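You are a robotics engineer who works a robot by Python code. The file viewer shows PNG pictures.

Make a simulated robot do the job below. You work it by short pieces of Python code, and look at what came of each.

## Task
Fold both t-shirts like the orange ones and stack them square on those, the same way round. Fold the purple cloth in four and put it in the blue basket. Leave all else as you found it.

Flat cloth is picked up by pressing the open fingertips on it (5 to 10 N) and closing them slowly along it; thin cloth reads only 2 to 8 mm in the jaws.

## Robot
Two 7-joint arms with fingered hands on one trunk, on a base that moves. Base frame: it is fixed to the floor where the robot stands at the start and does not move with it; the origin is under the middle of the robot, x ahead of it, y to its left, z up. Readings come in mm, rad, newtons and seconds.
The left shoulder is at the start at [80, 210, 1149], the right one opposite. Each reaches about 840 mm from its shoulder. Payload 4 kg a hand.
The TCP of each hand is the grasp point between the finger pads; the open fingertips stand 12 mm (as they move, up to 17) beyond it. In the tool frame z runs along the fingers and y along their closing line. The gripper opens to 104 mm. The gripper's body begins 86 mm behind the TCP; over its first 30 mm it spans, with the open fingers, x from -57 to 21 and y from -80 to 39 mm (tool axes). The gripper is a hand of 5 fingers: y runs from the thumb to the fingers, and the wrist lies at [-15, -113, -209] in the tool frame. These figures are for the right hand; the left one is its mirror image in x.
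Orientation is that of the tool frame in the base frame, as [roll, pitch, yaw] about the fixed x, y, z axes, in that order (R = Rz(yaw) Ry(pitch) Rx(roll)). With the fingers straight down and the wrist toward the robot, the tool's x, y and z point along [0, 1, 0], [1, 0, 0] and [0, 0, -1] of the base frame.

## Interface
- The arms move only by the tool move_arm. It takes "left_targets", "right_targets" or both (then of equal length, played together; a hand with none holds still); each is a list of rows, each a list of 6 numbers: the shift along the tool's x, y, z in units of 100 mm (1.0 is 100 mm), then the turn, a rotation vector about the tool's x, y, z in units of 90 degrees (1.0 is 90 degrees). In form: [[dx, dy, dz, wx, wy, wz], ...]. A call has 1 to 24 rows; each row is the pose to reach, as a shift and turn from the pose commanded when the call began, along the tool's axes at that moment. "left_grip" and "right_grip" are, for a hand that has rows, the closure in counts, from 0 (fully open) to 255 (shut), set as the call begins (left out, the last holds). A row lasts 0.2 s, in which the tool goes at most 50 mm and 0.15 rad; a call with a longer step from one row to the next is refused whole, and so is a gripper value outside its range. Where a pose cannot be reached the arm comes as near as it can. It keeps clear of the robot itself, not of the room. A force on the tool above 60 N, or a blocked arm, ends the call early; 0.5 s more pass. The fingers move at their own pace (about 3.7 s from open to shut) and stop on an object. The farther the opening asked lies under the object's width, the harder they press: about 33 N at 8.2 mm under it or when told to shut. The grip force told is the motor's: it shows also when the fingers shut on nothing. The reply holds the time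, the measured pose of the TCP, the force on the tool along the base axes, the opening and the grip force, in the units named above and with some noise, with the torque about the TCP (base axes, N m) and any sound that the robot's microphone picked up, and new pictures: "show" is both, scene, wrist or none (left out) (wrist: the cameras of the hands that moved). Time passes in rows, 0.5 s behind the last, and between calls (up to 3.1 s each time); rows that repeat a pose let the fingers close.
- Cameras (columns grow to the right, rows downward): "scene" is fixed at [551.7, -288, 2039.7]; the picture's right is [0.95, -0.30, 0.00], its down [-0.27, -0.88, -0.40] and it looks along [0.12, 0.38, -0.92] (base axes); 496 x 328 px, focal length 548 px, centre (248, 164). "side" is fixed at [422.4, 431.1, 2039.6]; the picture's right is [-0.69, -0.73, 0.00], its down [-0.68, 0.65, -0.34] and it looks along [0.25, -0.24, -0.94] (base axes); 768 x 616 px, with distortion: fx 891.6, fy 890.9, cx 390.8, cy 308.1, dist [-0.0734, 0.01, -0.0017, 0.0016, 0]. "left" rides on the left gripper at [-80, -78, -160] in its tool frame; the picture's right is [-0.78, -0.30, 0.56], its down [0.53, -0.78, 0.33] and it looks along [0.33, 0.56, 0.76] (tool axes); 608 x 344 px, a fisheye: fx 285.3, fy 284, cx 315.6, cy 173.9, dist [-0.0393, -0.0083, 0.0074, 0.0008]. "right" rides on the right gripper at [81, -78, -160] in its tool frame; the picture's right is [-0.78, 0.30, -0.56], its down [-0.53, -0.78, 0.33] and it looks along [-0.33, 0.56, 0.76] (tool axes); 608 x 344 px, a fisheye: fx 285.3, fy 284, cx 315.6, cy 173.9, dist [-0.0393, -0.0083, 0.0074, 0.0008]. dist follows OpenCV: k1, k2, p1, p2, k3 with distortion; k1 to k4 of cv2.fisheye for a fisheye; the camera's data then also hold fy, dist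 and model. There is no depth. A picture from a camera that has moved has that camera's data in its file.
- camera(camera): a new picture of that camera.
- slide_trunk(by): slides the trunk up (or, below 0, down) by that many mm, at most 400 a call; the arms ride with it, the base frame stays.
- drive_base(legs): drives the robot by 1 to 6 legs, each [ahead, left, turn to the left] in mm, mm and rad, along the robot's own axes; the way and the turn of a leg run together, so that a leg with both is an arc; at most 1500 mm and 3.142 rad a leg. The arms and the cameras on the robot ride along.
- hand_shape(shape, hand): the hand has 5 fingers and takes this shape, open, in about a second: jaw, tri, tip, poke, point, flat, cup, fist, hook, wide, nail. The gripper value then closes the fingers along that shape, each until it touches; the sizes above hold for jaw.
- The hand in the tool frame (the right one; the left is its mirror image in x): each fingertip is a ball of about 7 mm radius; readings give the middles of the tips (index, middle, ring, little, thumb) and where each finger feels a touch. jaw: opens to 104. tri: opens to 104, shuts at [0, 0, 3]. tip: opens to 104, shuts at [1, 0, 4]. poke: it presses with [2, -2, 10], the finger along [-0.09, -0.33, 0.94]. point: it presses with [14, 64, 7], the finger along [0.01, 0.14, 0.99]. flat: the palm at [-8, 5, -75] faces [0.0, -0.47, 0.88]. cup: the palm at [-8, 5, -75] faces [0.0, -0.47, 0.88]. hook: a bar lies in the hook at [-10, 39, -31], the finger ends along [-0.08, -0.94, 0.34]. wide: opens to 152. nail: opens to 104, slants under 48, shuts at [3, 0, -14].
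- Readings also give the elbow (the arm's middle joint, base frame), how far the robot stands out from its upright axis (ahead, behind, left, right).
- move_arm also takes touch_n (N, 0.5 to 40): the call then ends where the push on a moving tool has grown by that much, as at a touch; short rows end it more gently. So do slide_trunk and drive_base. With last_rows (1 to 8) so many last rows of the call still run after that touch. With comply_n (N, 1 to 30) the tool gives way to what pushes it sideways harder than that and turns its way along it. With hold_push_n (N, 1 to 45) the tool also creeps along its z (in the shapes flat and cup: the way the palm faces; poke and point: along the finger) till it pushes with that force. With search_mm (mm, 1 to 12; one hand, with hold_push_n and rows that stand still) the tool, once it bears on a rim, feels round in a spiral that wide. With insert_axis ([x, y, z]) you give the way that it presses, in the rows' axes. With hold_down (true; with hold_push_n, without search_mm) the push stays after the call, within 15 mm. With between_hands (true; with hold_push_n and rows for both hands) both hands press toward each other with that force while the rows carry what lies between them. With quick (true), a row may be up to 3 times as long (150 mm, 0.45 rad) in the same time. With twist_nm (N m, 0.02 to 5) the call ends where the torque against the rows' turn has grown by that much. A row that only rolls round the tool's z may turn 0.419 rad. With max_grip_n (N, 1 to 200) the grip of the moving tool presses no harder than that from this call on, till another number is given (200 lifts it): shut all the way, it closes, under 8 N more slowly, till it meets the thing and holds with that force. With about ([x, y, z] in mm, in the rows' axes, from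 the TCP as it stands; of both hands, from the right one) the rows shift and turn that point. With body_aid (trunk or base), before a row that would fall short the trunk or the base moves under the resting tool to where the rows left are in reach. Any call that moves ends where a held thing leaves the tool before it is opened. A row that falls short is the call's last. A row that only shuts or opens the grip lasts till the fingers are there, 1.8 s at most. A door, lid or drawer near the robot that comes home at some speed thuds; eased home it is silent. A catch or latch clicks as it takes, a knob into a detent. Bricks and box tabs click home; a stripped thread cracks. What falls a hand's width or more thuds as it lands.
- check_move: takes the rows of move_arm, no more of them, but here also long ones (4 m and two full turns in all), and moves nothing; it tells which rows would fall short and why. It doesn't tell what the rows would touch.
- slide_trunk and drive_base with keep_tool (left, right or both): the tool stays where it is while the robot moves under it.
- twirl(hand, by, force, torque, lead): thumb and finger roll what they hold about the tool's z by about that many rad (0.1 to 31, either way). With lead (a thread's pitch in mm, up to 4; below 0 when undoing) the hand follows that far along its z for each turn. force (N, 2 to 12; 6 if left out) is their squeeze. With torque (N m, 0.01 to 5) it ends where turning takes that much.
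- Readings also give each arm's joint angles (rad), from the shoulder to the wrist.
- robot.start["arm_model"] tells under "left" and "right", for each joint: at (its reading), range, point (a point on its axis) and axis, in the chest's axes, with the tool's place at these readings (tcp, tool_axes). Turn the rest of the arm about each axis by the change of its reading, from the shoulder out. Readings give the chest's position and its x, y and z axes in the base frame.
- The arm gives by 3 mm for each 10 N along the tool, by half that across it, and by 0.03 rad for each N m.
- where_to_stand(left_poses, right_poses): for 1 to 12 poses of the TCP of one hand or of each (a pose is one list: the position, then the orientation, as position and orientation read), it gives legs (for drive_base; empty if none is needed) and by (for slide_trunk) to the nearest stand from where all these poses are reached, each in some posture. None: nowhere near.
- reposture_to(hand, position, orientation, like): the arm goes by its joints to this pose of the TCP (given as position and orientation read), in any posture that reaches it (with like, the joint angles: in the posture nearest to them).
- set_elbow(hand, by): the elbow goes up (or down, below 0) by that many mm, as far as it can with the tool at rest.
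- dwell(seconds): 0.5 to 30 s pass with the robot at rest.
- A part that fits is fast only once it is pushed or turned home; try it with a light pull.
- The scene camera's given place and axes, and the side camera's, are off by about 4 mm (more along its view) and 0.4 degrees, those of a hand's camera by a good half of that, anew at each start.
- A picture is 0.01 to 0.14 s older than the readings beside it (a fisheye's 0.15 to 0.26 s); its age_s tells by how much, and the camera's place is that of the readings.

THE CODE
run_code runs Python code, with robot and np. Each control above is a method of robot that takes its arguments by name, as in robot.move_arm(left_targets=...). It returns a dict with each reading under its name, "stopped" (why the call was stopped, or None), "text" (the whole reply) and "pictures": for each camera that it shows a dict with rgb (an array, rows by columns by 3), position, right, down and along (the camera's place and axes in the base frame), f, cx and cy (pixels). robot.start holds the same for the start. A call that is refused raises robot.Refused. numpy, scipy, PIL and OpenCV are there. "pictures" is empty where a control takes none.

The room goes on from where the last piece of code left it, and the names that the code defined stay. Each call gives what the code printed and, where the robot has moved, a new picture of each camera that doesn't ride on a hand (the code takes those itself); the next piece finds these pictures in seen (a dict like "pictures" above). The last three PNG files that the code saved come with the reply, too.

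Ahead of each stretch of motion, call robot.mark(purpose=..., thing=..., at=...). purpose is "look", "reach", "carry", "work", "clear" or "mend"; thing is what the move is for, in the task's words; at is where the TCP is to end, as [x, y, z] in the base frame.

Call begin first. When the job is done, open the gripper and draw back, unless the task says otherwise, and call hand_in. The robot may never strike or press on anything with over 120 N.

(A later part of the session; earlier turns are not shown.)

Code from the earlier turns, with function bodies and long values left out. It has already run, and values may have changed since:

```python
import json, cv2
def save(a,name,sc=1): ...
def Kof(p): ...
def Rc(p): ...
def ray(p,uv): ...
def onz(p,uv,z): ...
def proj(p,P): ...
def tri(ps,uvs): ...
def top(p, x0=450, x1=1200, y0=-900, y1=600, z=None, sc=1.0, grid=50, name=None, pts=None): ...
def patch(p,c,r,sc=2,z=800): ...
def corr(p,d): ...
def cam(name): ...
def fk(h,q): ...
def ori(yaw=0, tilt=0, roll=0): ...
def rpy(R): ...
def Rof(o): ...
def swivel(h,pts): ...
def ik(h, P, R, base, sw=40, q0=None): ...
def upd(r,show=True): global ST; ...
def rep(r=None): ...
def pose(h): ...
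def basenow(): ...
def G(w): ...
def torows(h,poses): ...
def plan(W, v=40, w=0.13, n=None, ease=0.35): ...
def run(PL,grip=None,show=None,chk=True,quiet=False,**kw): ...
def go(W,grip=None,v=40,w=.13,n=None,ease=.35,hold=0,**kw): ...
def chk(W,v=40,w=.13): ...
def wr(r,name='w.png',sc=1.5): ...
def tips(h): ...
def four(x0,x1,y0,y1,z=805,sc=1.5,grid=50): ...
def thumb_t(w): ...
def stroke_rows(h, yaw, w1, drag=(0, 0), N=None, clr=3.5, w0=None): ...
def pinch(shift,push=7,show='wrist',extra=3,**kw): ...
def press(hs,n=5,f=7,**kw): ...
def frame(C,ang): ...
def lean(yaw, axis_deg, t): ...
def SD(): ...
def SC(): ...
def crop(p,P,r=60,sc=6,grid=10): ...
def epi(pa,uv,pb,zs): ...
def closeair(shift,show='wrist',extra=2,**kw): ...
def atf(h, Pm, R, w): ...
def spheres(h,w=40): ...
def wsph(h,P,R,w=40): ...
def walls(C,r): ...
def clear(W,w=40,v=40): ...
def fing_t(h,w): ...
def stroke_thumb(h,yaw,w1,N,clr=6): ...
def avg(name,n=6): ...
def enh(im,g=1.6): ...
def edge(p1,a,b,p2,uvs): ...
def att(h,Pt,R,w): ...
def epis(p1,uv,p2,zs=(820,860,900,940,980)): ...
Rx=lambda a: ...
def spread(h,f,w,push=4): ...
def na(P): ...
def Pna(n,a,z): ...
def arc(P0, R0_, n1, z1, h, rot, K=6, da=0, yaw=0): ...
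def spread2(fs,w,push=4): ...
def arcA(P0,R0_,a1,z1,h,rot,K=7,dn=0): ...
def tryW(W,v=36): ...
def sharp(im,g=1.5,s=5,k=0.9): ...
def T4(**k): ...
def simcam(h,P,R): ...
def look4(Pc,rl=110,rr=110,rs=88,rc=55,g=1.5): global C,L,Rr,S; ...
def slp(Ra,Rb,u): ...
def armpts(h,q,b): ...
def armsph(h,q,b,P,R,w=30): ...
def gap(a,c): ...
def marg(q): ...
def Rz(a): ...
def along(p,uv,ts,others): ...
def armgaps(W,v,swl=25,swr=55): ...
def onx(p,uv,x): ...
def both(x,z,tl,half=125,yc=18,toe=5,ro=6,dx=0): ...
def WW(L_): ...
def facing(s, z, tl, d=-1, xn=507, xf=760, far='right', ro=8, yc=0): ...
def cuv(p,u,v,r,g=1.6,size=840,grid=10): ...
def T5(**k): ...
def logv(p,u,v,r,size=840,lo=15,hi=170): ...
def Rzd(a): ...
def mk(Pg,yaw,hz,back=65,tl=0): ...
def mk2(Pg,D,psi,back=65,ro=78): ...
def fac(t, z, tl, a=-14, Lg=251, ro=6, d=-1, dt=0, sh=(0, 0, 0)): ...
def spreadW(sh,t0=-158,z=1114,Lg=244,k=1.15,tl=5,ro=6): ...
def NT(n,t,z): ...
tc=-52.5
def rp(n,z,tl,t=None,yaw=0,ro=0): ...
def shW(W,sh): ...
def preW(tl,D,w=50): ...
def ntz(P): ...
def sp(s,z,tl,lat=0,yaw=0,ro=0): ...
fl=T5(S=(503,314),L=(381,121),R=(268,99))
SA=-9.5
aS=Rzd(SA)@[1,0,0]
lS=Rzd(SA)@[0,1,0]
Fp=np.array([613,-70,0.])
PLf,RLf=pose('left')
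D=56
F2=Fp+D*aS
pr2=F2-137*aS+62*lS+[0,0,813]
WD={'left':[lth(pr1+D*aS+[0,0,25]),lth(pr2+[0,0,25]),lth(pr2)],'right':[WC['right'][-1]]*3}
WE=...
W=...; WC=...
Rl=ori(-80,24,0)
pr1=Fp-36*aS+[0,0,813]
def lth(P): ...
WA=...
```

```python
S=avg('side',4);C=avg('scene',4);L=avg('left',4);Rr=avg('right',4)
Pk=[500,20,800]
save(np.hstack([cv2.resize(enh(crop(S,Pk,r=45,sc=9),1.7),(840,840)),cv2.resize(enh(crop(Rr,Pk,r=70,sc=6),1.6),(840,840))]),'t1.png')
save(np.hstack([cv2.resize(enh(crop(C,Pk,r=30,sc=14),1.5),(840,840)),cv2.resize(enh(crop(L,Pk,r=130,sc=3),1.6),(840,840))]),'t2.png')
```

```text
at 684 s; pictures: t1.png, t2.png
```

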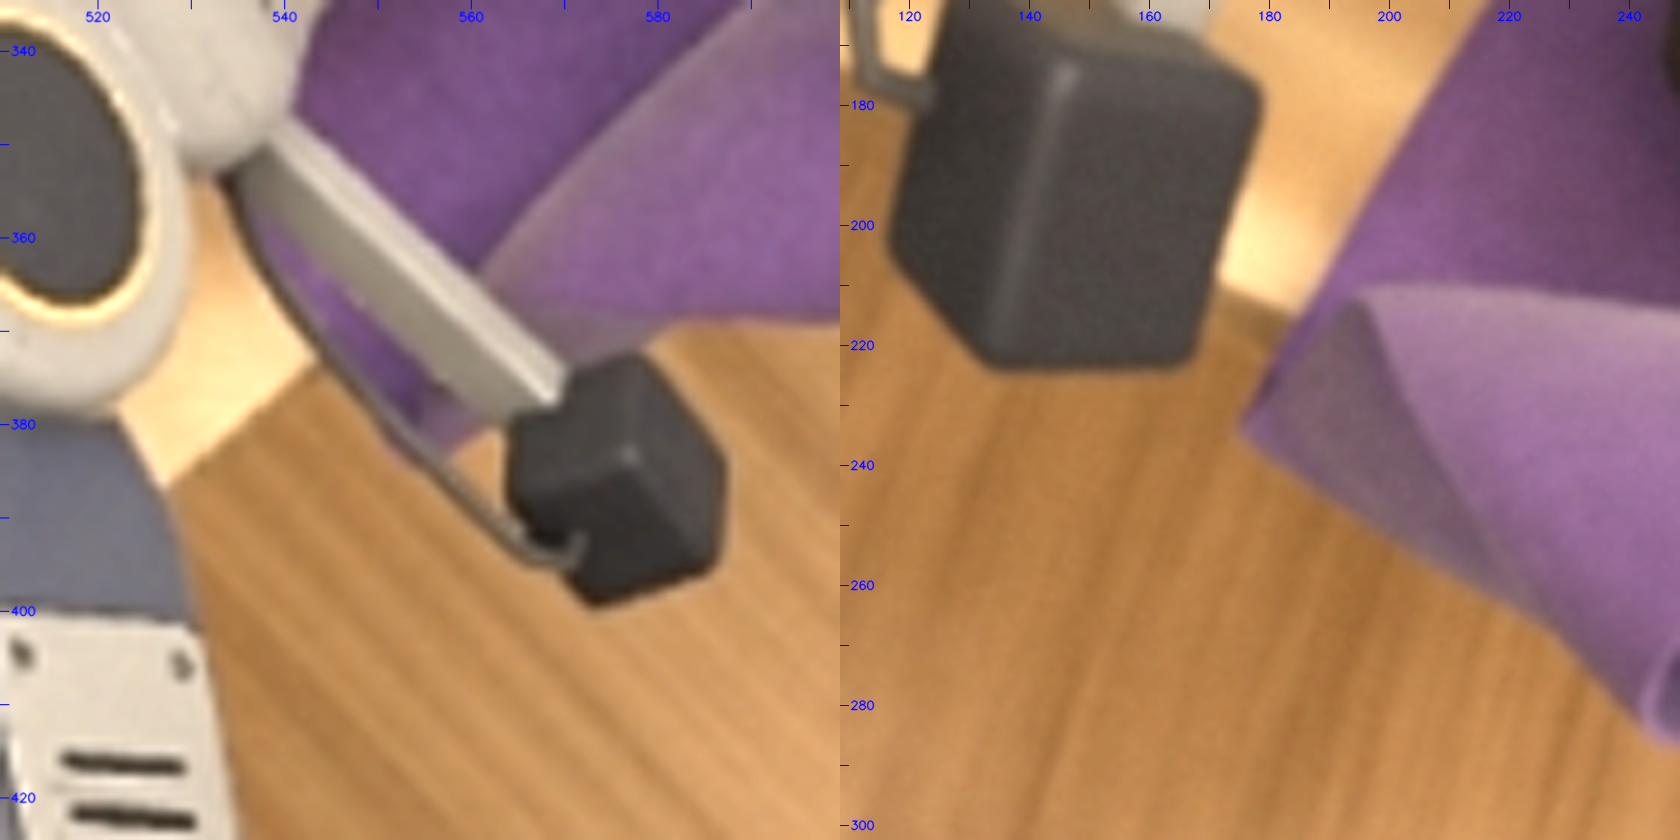

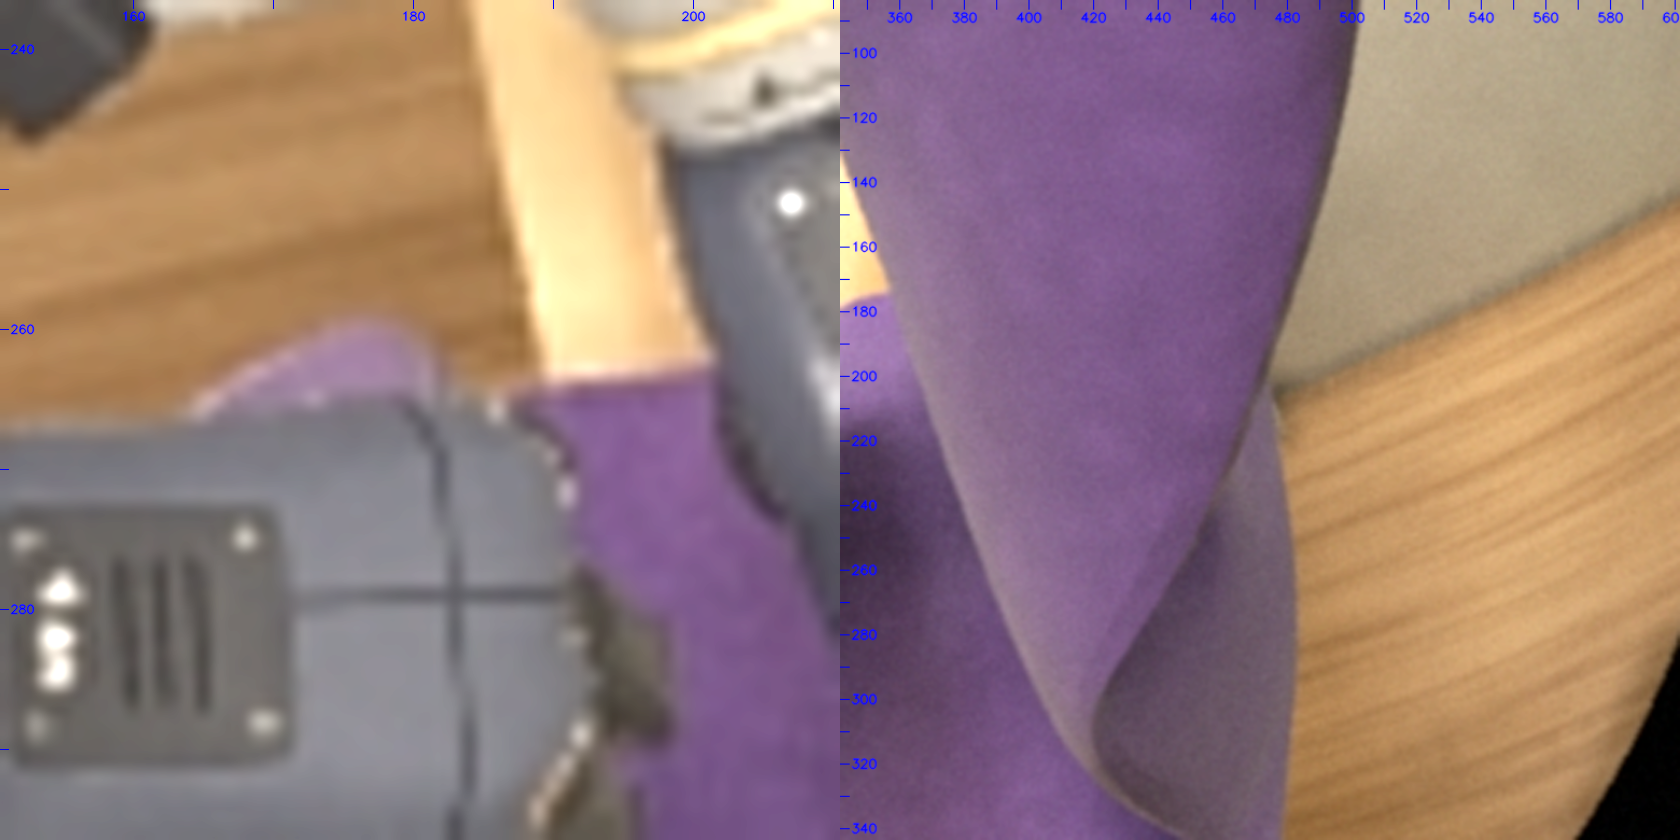

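```python
k=T5(S=(554,385),R=(175,234));k2=T5(R=(195,211),L=(418,315));print(ntz(k),ntz(k2),np.linalg.norm(k-fl),np.linalg.norm(k2-k))
```

```text
{'S': (554, 385), 'R': (175, 234)} [498.  24. 795.] [1. 1.] to right grip 153.0 {'L': [479.0, 358.0], 'C': [180.0, 266.0]}
{'R': (195, 211), 'L': (418, 315)} [499.  20. 879.] [0.6 0.6] to right grip 87.0 {'S': [566.0, 366.0], 'C': [177.0, 259.0]}
[[-22.4  23.  795.3]] [[-21.5  19.1 878.6]] 128.1699027242181 83.42595176516477
at 684 s; pictures: none, as the robot has not moved
```

```python
r=press(['left'],n=6,f=6)
zt=tips('left')[4][2];print(zt)
pl0=pose('left')[0]-[0,0,1.5];D=56
WC={'right':[(Fp-135*aS+[0,0,912],ori(SA,10,0)),(Fp+(D-234)*aS+[0,0,868],ori(SA,15,0))],'left':[(pl0+D*.55*aS,Rl),(pl0+D*aS,Rl)]}
tryW(WC,14)
r=go(WC,v=13,hold=1)
four(400,760,-200,100,z=804,sc=2.2)
save(np.hstack([cv2.resize(enh(cam('left')['rgb'],1.3),None,fx=1.4,fy=1.4),cv2.resize(enh(cam('right')['rgb'],1.3),None,fx=1.4,fy=1.4)]),'t3.png')
```

```text
t 686.0 stopped None base [27.1, 93.4, -0.001] chest [32.3, 93.6, 1177.5]
  l [580.5, -77.7, 822.1] F [-1.1, 0.7, 1.7] w 11.9 g 0.0 el [320.0, 293.0, 963.0] q [-0.11, 0.83, -0.71, 0.84, 1.42, -0.87, -1.15]
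  r [498.8, -50.9, 928.9] F [-0.5, -0.9, 0.0] w 0.0 g 15.7 el [265.0, -298.0, 996.0] q [0.78, 0.93, -1.42, 2.09, 0.32, -1.7, 1.11]
   {"left joints allow a turn about the tool's z of": [0.698, -1.222], 'stops so far': 1}
813.5282914258752
7 every row is in reach
t 688.0 stopped None base [27.1, 93.4, -0.001] chest [32.0, 93.4, 1177.5]
  l [635.8, -87.3, 820.6] F [-1.4, -0.4, 0.5] w 12.2 g 0.0 el [355.0, 245.0, 1014.0] q [-0.28, 1.05, -0.57, 0.35, 1.59, -0.9, -1.44]
  r [436.8, -40.1, 868.5] F [-0.9, 0.3, -0.9] w 0.0 g 16.1 el [205.0, -312.0, 971.0] q [1.03, 0.78, -2.03, 2.23, -0.21, -1.61, 1.36]
   {"left joints allow a turn about the tool's z of": [0.0, -0.524], "right joints allow a turn about the tool's z of": [0.698, -1.222], 'stops so far': 1}
at 688 s; pictures: scene, side, t1.png, t2.png, t3.png
```

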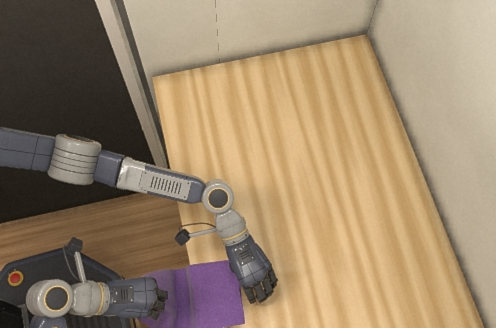

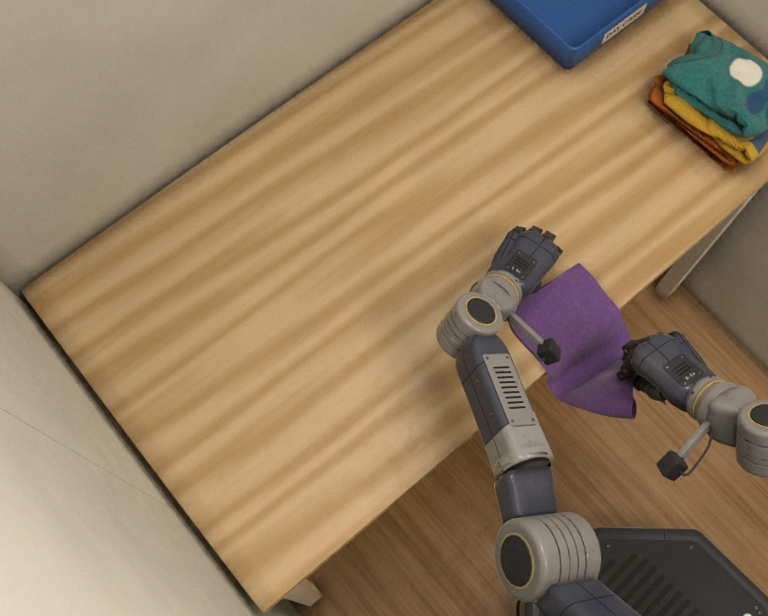

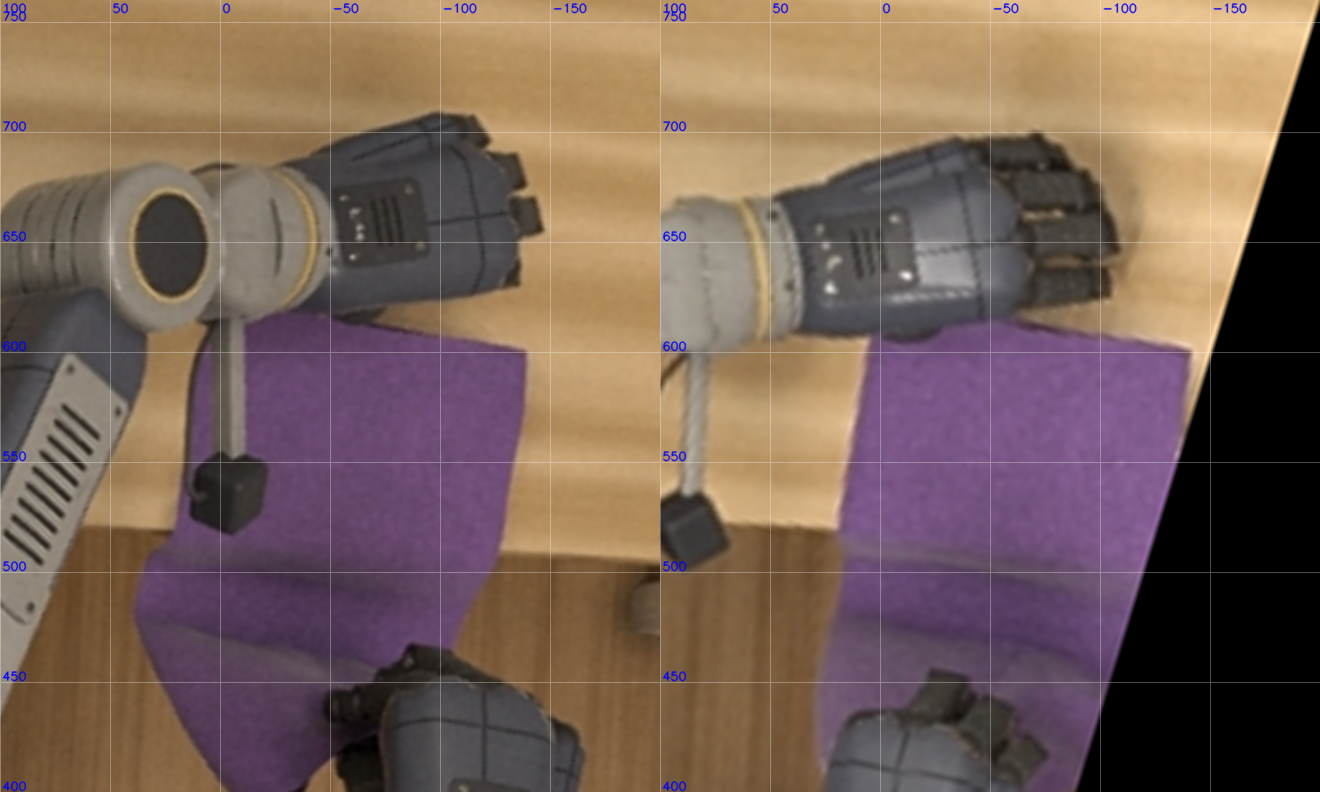

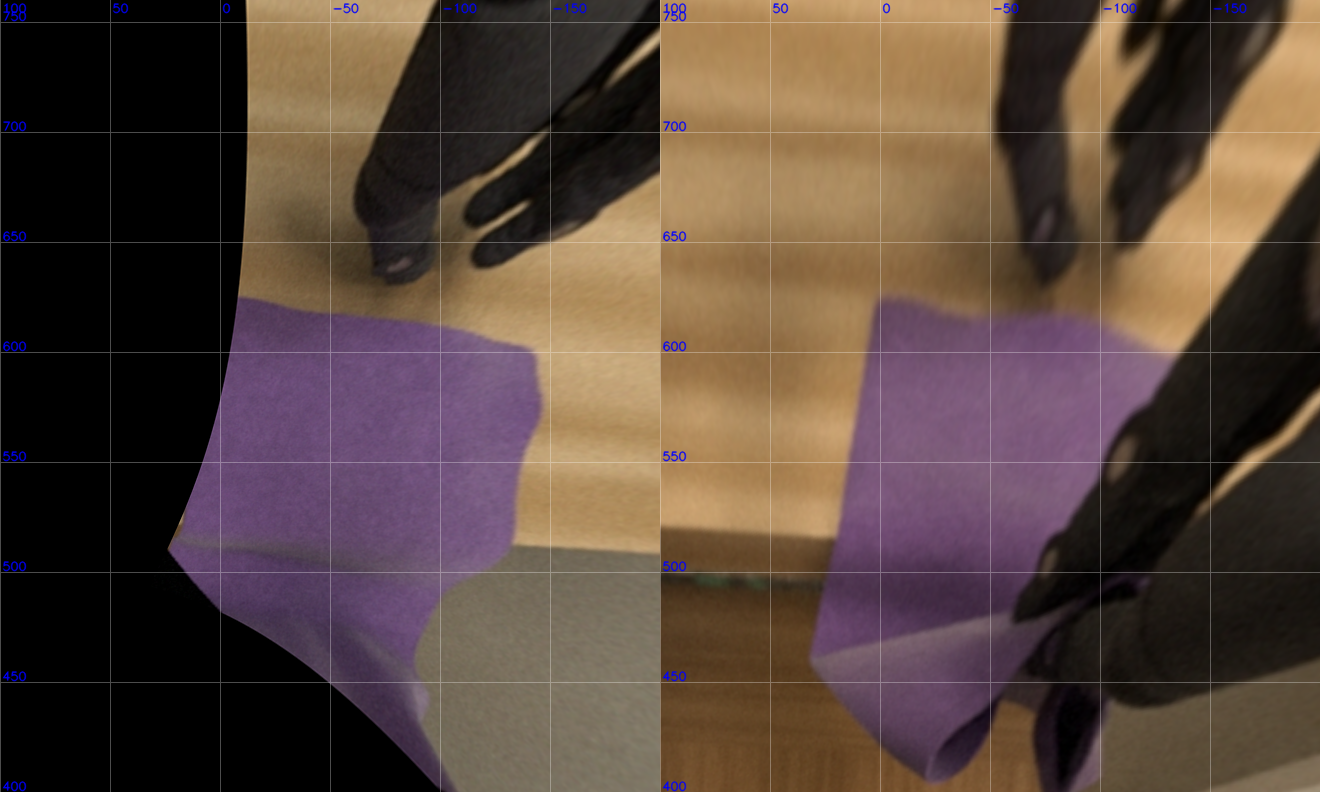

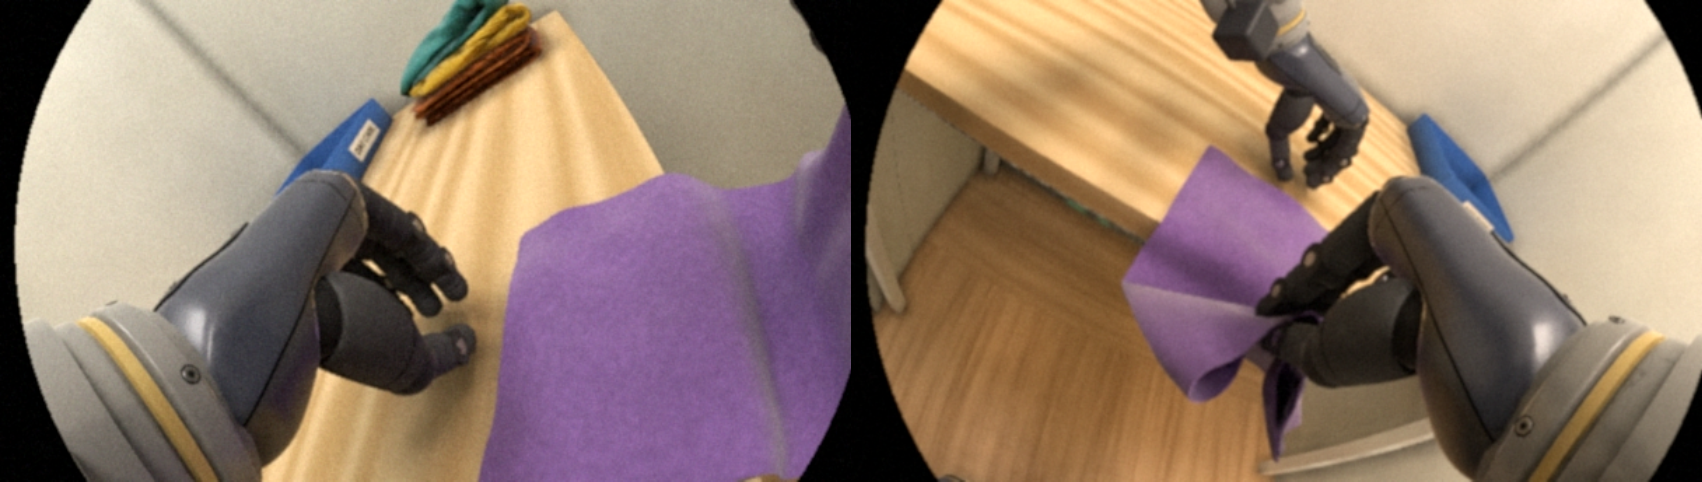

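```python
S=avg('side',4);C=avg('scene',4);L=avg('left',4);Rr=avg('right',4)
Pk=[480,20,780]
save(np.hstack([cv2.resize(enh(crop(S,[480,-30,800],r=70,sc=6),1.7),(840,840)),cv2.resize(enh(crop(Rr,[480,-30,800],r=100,sc=4),1.6),(840,840))]),'t1.png')
k=T5(S=(551,394),R=(195,202));print(ntz(k))
```

```text
{'S': (551, 394), 'R': (195, 202)} [494.  23. 749.] [0.7 0.7] to right grip 146.0 {'L': [581.0, 341.0], 'C': [181.0, 271.0]}
[[-26.4  21.2 749.4]]
at 688 s; pictures: t1.png
```

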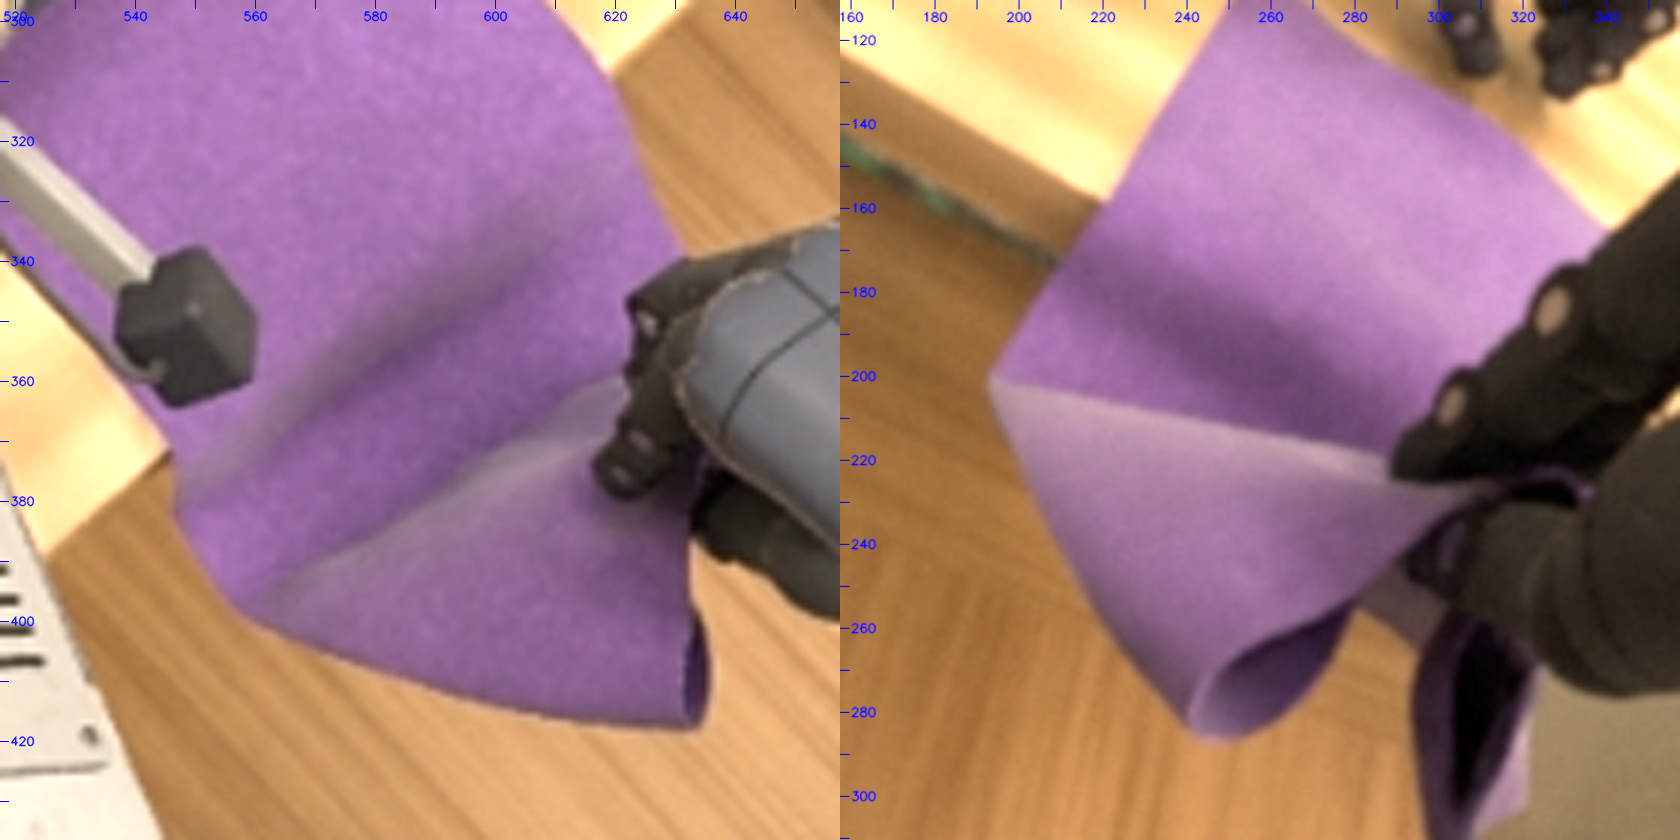

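```python
PLf,RLf=pose('left');Rle=ori(-62,22,0)
W={'right':[sp(-152,884,2),sp(-112,889,-17),sp(-72,870,-29)],
   'left':[(PLf+[-3,35,30],RLf),(np.array([605,60,895.]),slp(RLf,Rle,.6)),(np.array([580,135,900.]),Rle)]}
tryW({'right':W['right']+[sp(-45,845,-32),sp(-27,830,-32),sp(20,860,-25)],'left':W['left']+[W['left'][-1]]*3},30);clear(W,12,26)
robot.mark(purpose='work',thing='purple cloth',at=sp(-27,830,-32)[0].round(0).tolist())
r=go(W,v=24,hold=1)
four(400,760,-200,100,z=804,sc=2.2)
L=avg('left',3);Rr=avg('right',3)
save(np.hstack([cv2.resize(enh(crop(L,NT(20,tc,830),r=100,sc=4),1.3),(840,840)),cv2.resize(enh(crop(Rr,NT(20,tc,830),r=140,sc=3),1.3),(840,840))]),'t3.png')
```

```text
15 every row is in reach
hand-hand [71, 77, 88, 70, 64, 74, 93, 84, 87, 98] walls b/l/r [434. 188. 516.]
t 691.7 stopped None base [27.1, 93.4, -0.001] chest [32.4, 94.3, 1176.9]
  l [581.1, 135.9, 898.9] F [0.0, 1.4, 1.4] w 12.2 g 0.1 el [247.0, 397.0, 926.0] q [0.51, 0.63, -0.75, 1.48, 1.17, -1.17, -0.8]
  r [542.5, -58.0, 869.9] F [-3.0, 1.8, 0.1] w 0.0 g 16.1 el [321.0, -260.0, 1021.0] q [0.52, 1.05, -1.14, 1.38, 0.85, -1.73, 0.8]
   {"left joints allow a turn about the tool's z of": [2.443, -2.443], "right joints allow a turn about the tool's z of": [1.571, -1.92], 'stops so far': 1}
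at 692 s; pictures: scene, side, t1.png, t2.png, t3.png
```

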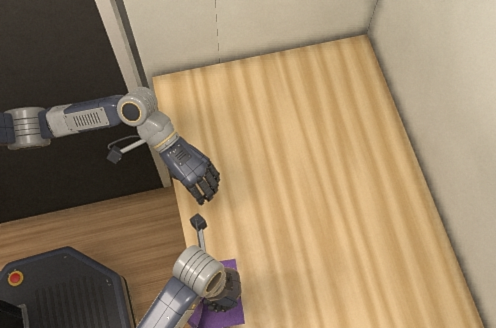

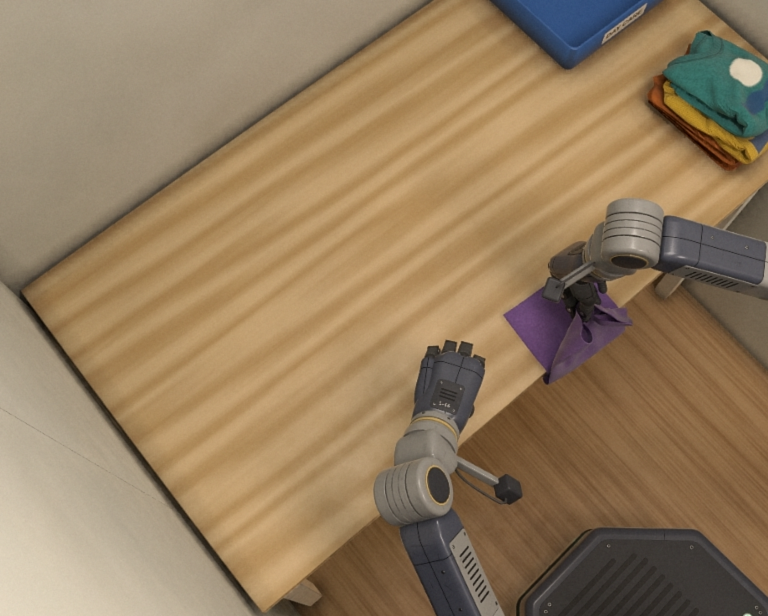

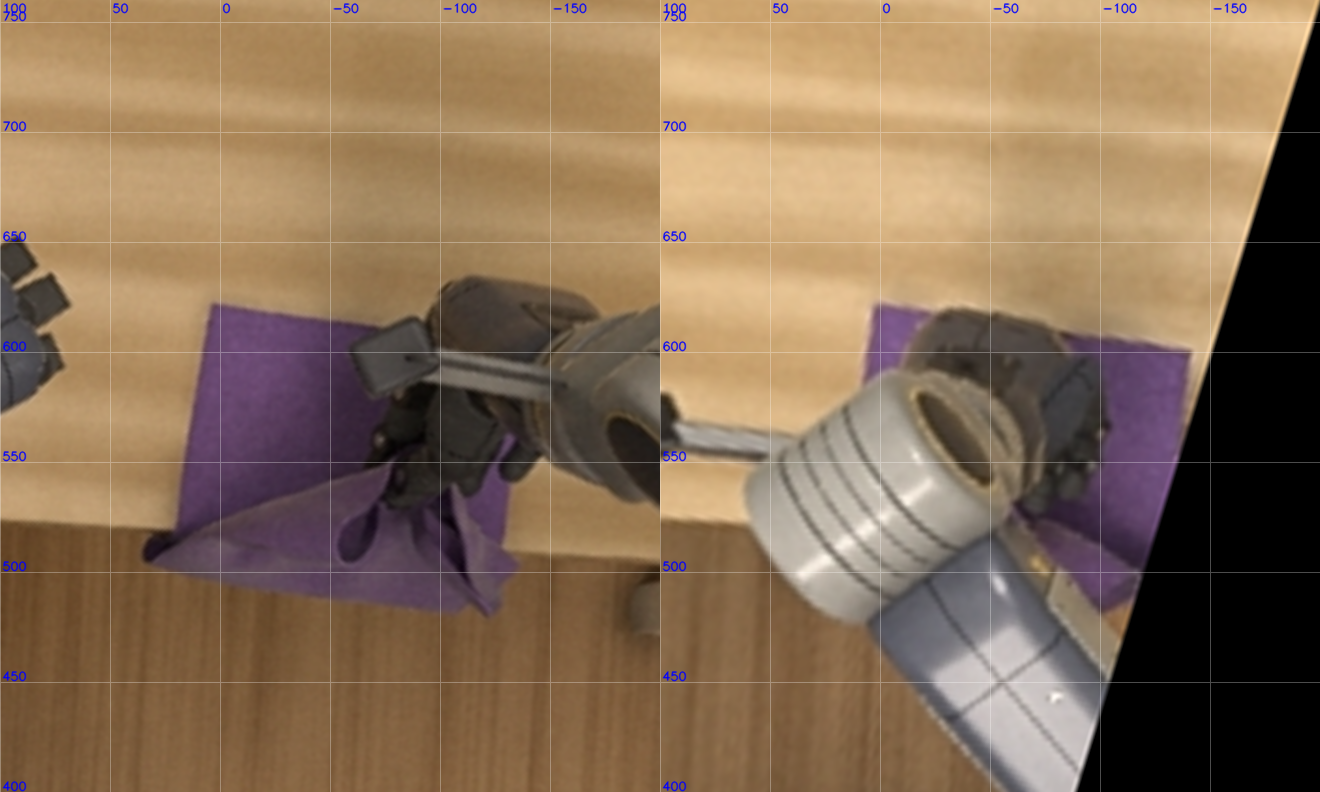

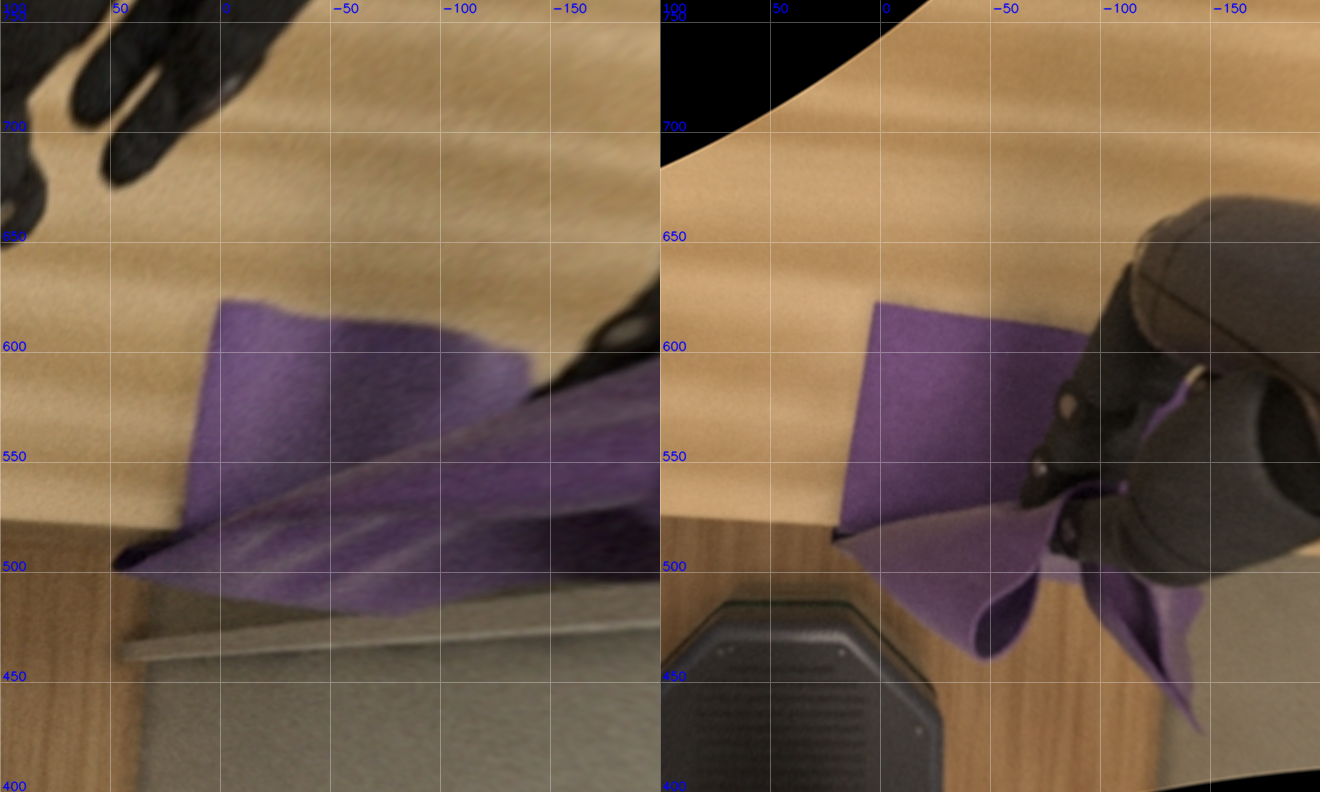

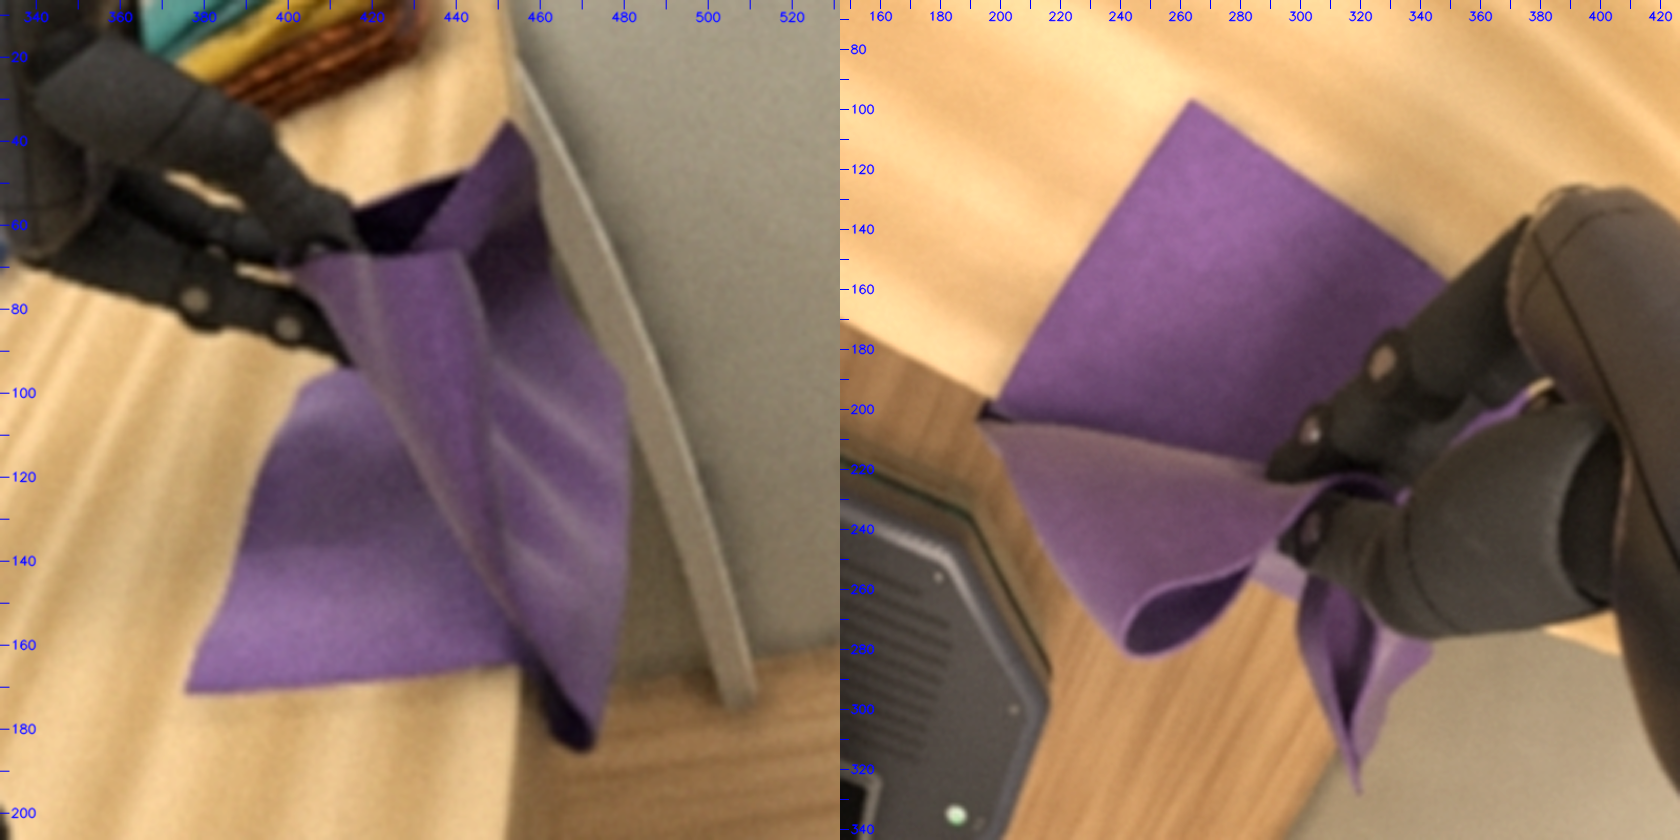

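```python
S=avg('side',4);C=avg('scene',4);L=avg('left',4);Rr=avg('right',4)
k=T5(S=(547,383),L=(471,185),R=(193,203));fl=T5(S=(504,315.5),L=(376,171),R=(264,97));te=T5(S=(587,343),L=(441,67),R=(245,281))
print(ntz(k),ntz(fl),ntz(te),'upper side',np.linalg.norm(te-k))
oc=T5(L=(452,35),R=(319,328));print(ntz(oc))
save(np.hstack([cuv(S,585,340,60,1.7),cuv(L,440,130,70,1.6)]),'t1.png')
```

```text
{'S': (547, 383), 'L': (471, 185), 'R': (193, 203)} [509.  22. 772.] [0.9 2.1 1.5] to right grip 131.0 {'C': [186.0, 268.0]}
{'S': (504, 315.5), 'L': (376, 171), 'R': (264, 97)} [620.   3. 807.] [1.9 0.6 1.7] to right grip 117.0 {'C': [234.0, 258.0]}
{'S': (587, 343), 'L': (441, 67), 'R': (245, 281)} [499. -21. 893.] [2.8 1.9 1.6] to right grip 62.0 {'C': [181.0, 276.0]}
[[-11.5  21.7 772.1]] [[100.9   8.7 807.1]] [[-19.1 -22.4 892.6]] upper side 128.54382898589986
{'L': (452, 35), 'R': (319, 328)} [478. -83. 894.] [0.7 0.7] to right grip 73.0 {'S': [631.0, 323.0], 'C': [179.0, 308.0]}
[[-35.9 -85.5 893.9]]
at 692 s; pictures: t1.png
```

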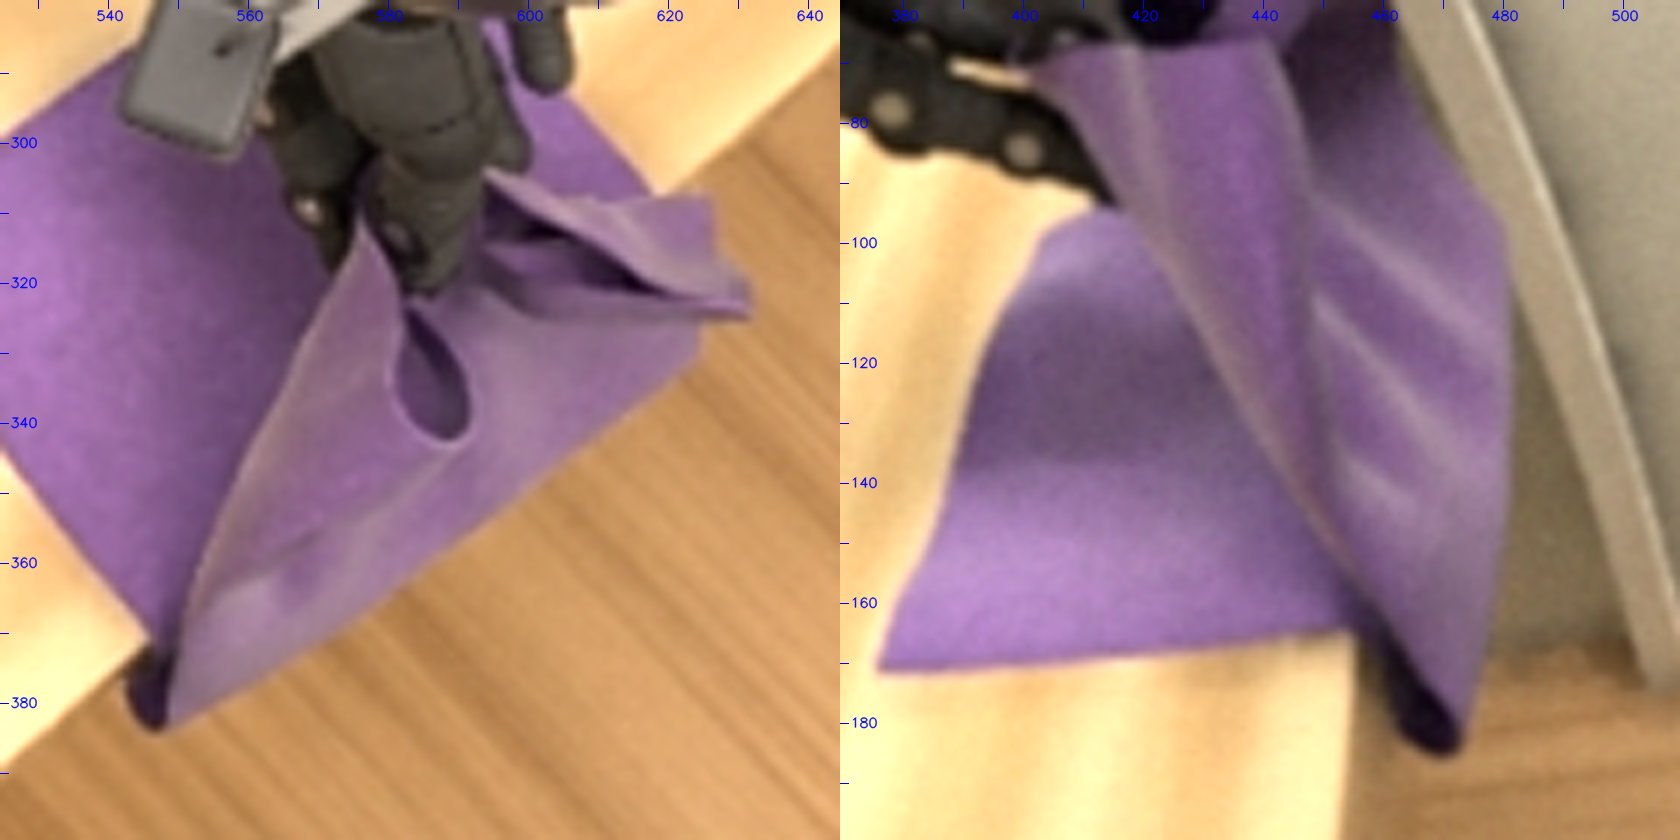

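```python
Fp=np.array([611.5,-68.5,0.]);SA=-8.7;aS=Rzd(SA)@[1,0,0];lS=Rzd(SA)@[0,1,0]
W={'right':[sp(-47,848,-33),sp(-29,828,-35)]};chk(W,14)
r=go(W,v=13,hold=1)
four(400,760,-200,100,z=806,sc=2.2)
L=avg('left',3);Rr=avg('right',3)
save(np.hstack([cv2.resize(enh(crop(L,NT(30,tc,820),r=90,sc=5),1.3),(840,840)),cv2.resize(enh(crop(Rr,NT(30,tc,820),r=130,sc=3),1.3),(840,840))]),'t3.png')
```

```text
5 every row is in reach
right fingertips at the last pose, as now bent (base frame): [[583.0, -56.0, 823.0], [580.0, -74.0, 823.0], [578.0, -92.0, 827.0], [585.0, -108.0, 836.0], [574.0, -63.0, 830.0]]
t 693.1 stopped None base [27.1, 93.4, -0.001] chest [32.8, 94.4, 1176.9]
  l [581.1, 136.0, 898.8] F [0.2, 1.3, 1.5] w 12.2 g 0.0 el [247.0, 397.0, 926.0] q [0.51, 0.63, -0.75, 1.48, 1.17, -1.17, -0.8]
  r [582.9, -64.3, 827.5] F [-4.8, 1.0, 0.8] w 0.0 g 15.8 el [345.0, -231.0, 1030.0] q [0.38, 1.09, -1.1, 0.99, 0.9, -1.62, 0.61]
   {"right joints allow a turn about the tool's z of": [1.222, -1.222], 'stops so far': 1}
at 694 s; pictures: scene, side, t1.png, t2.png, t3.png
```

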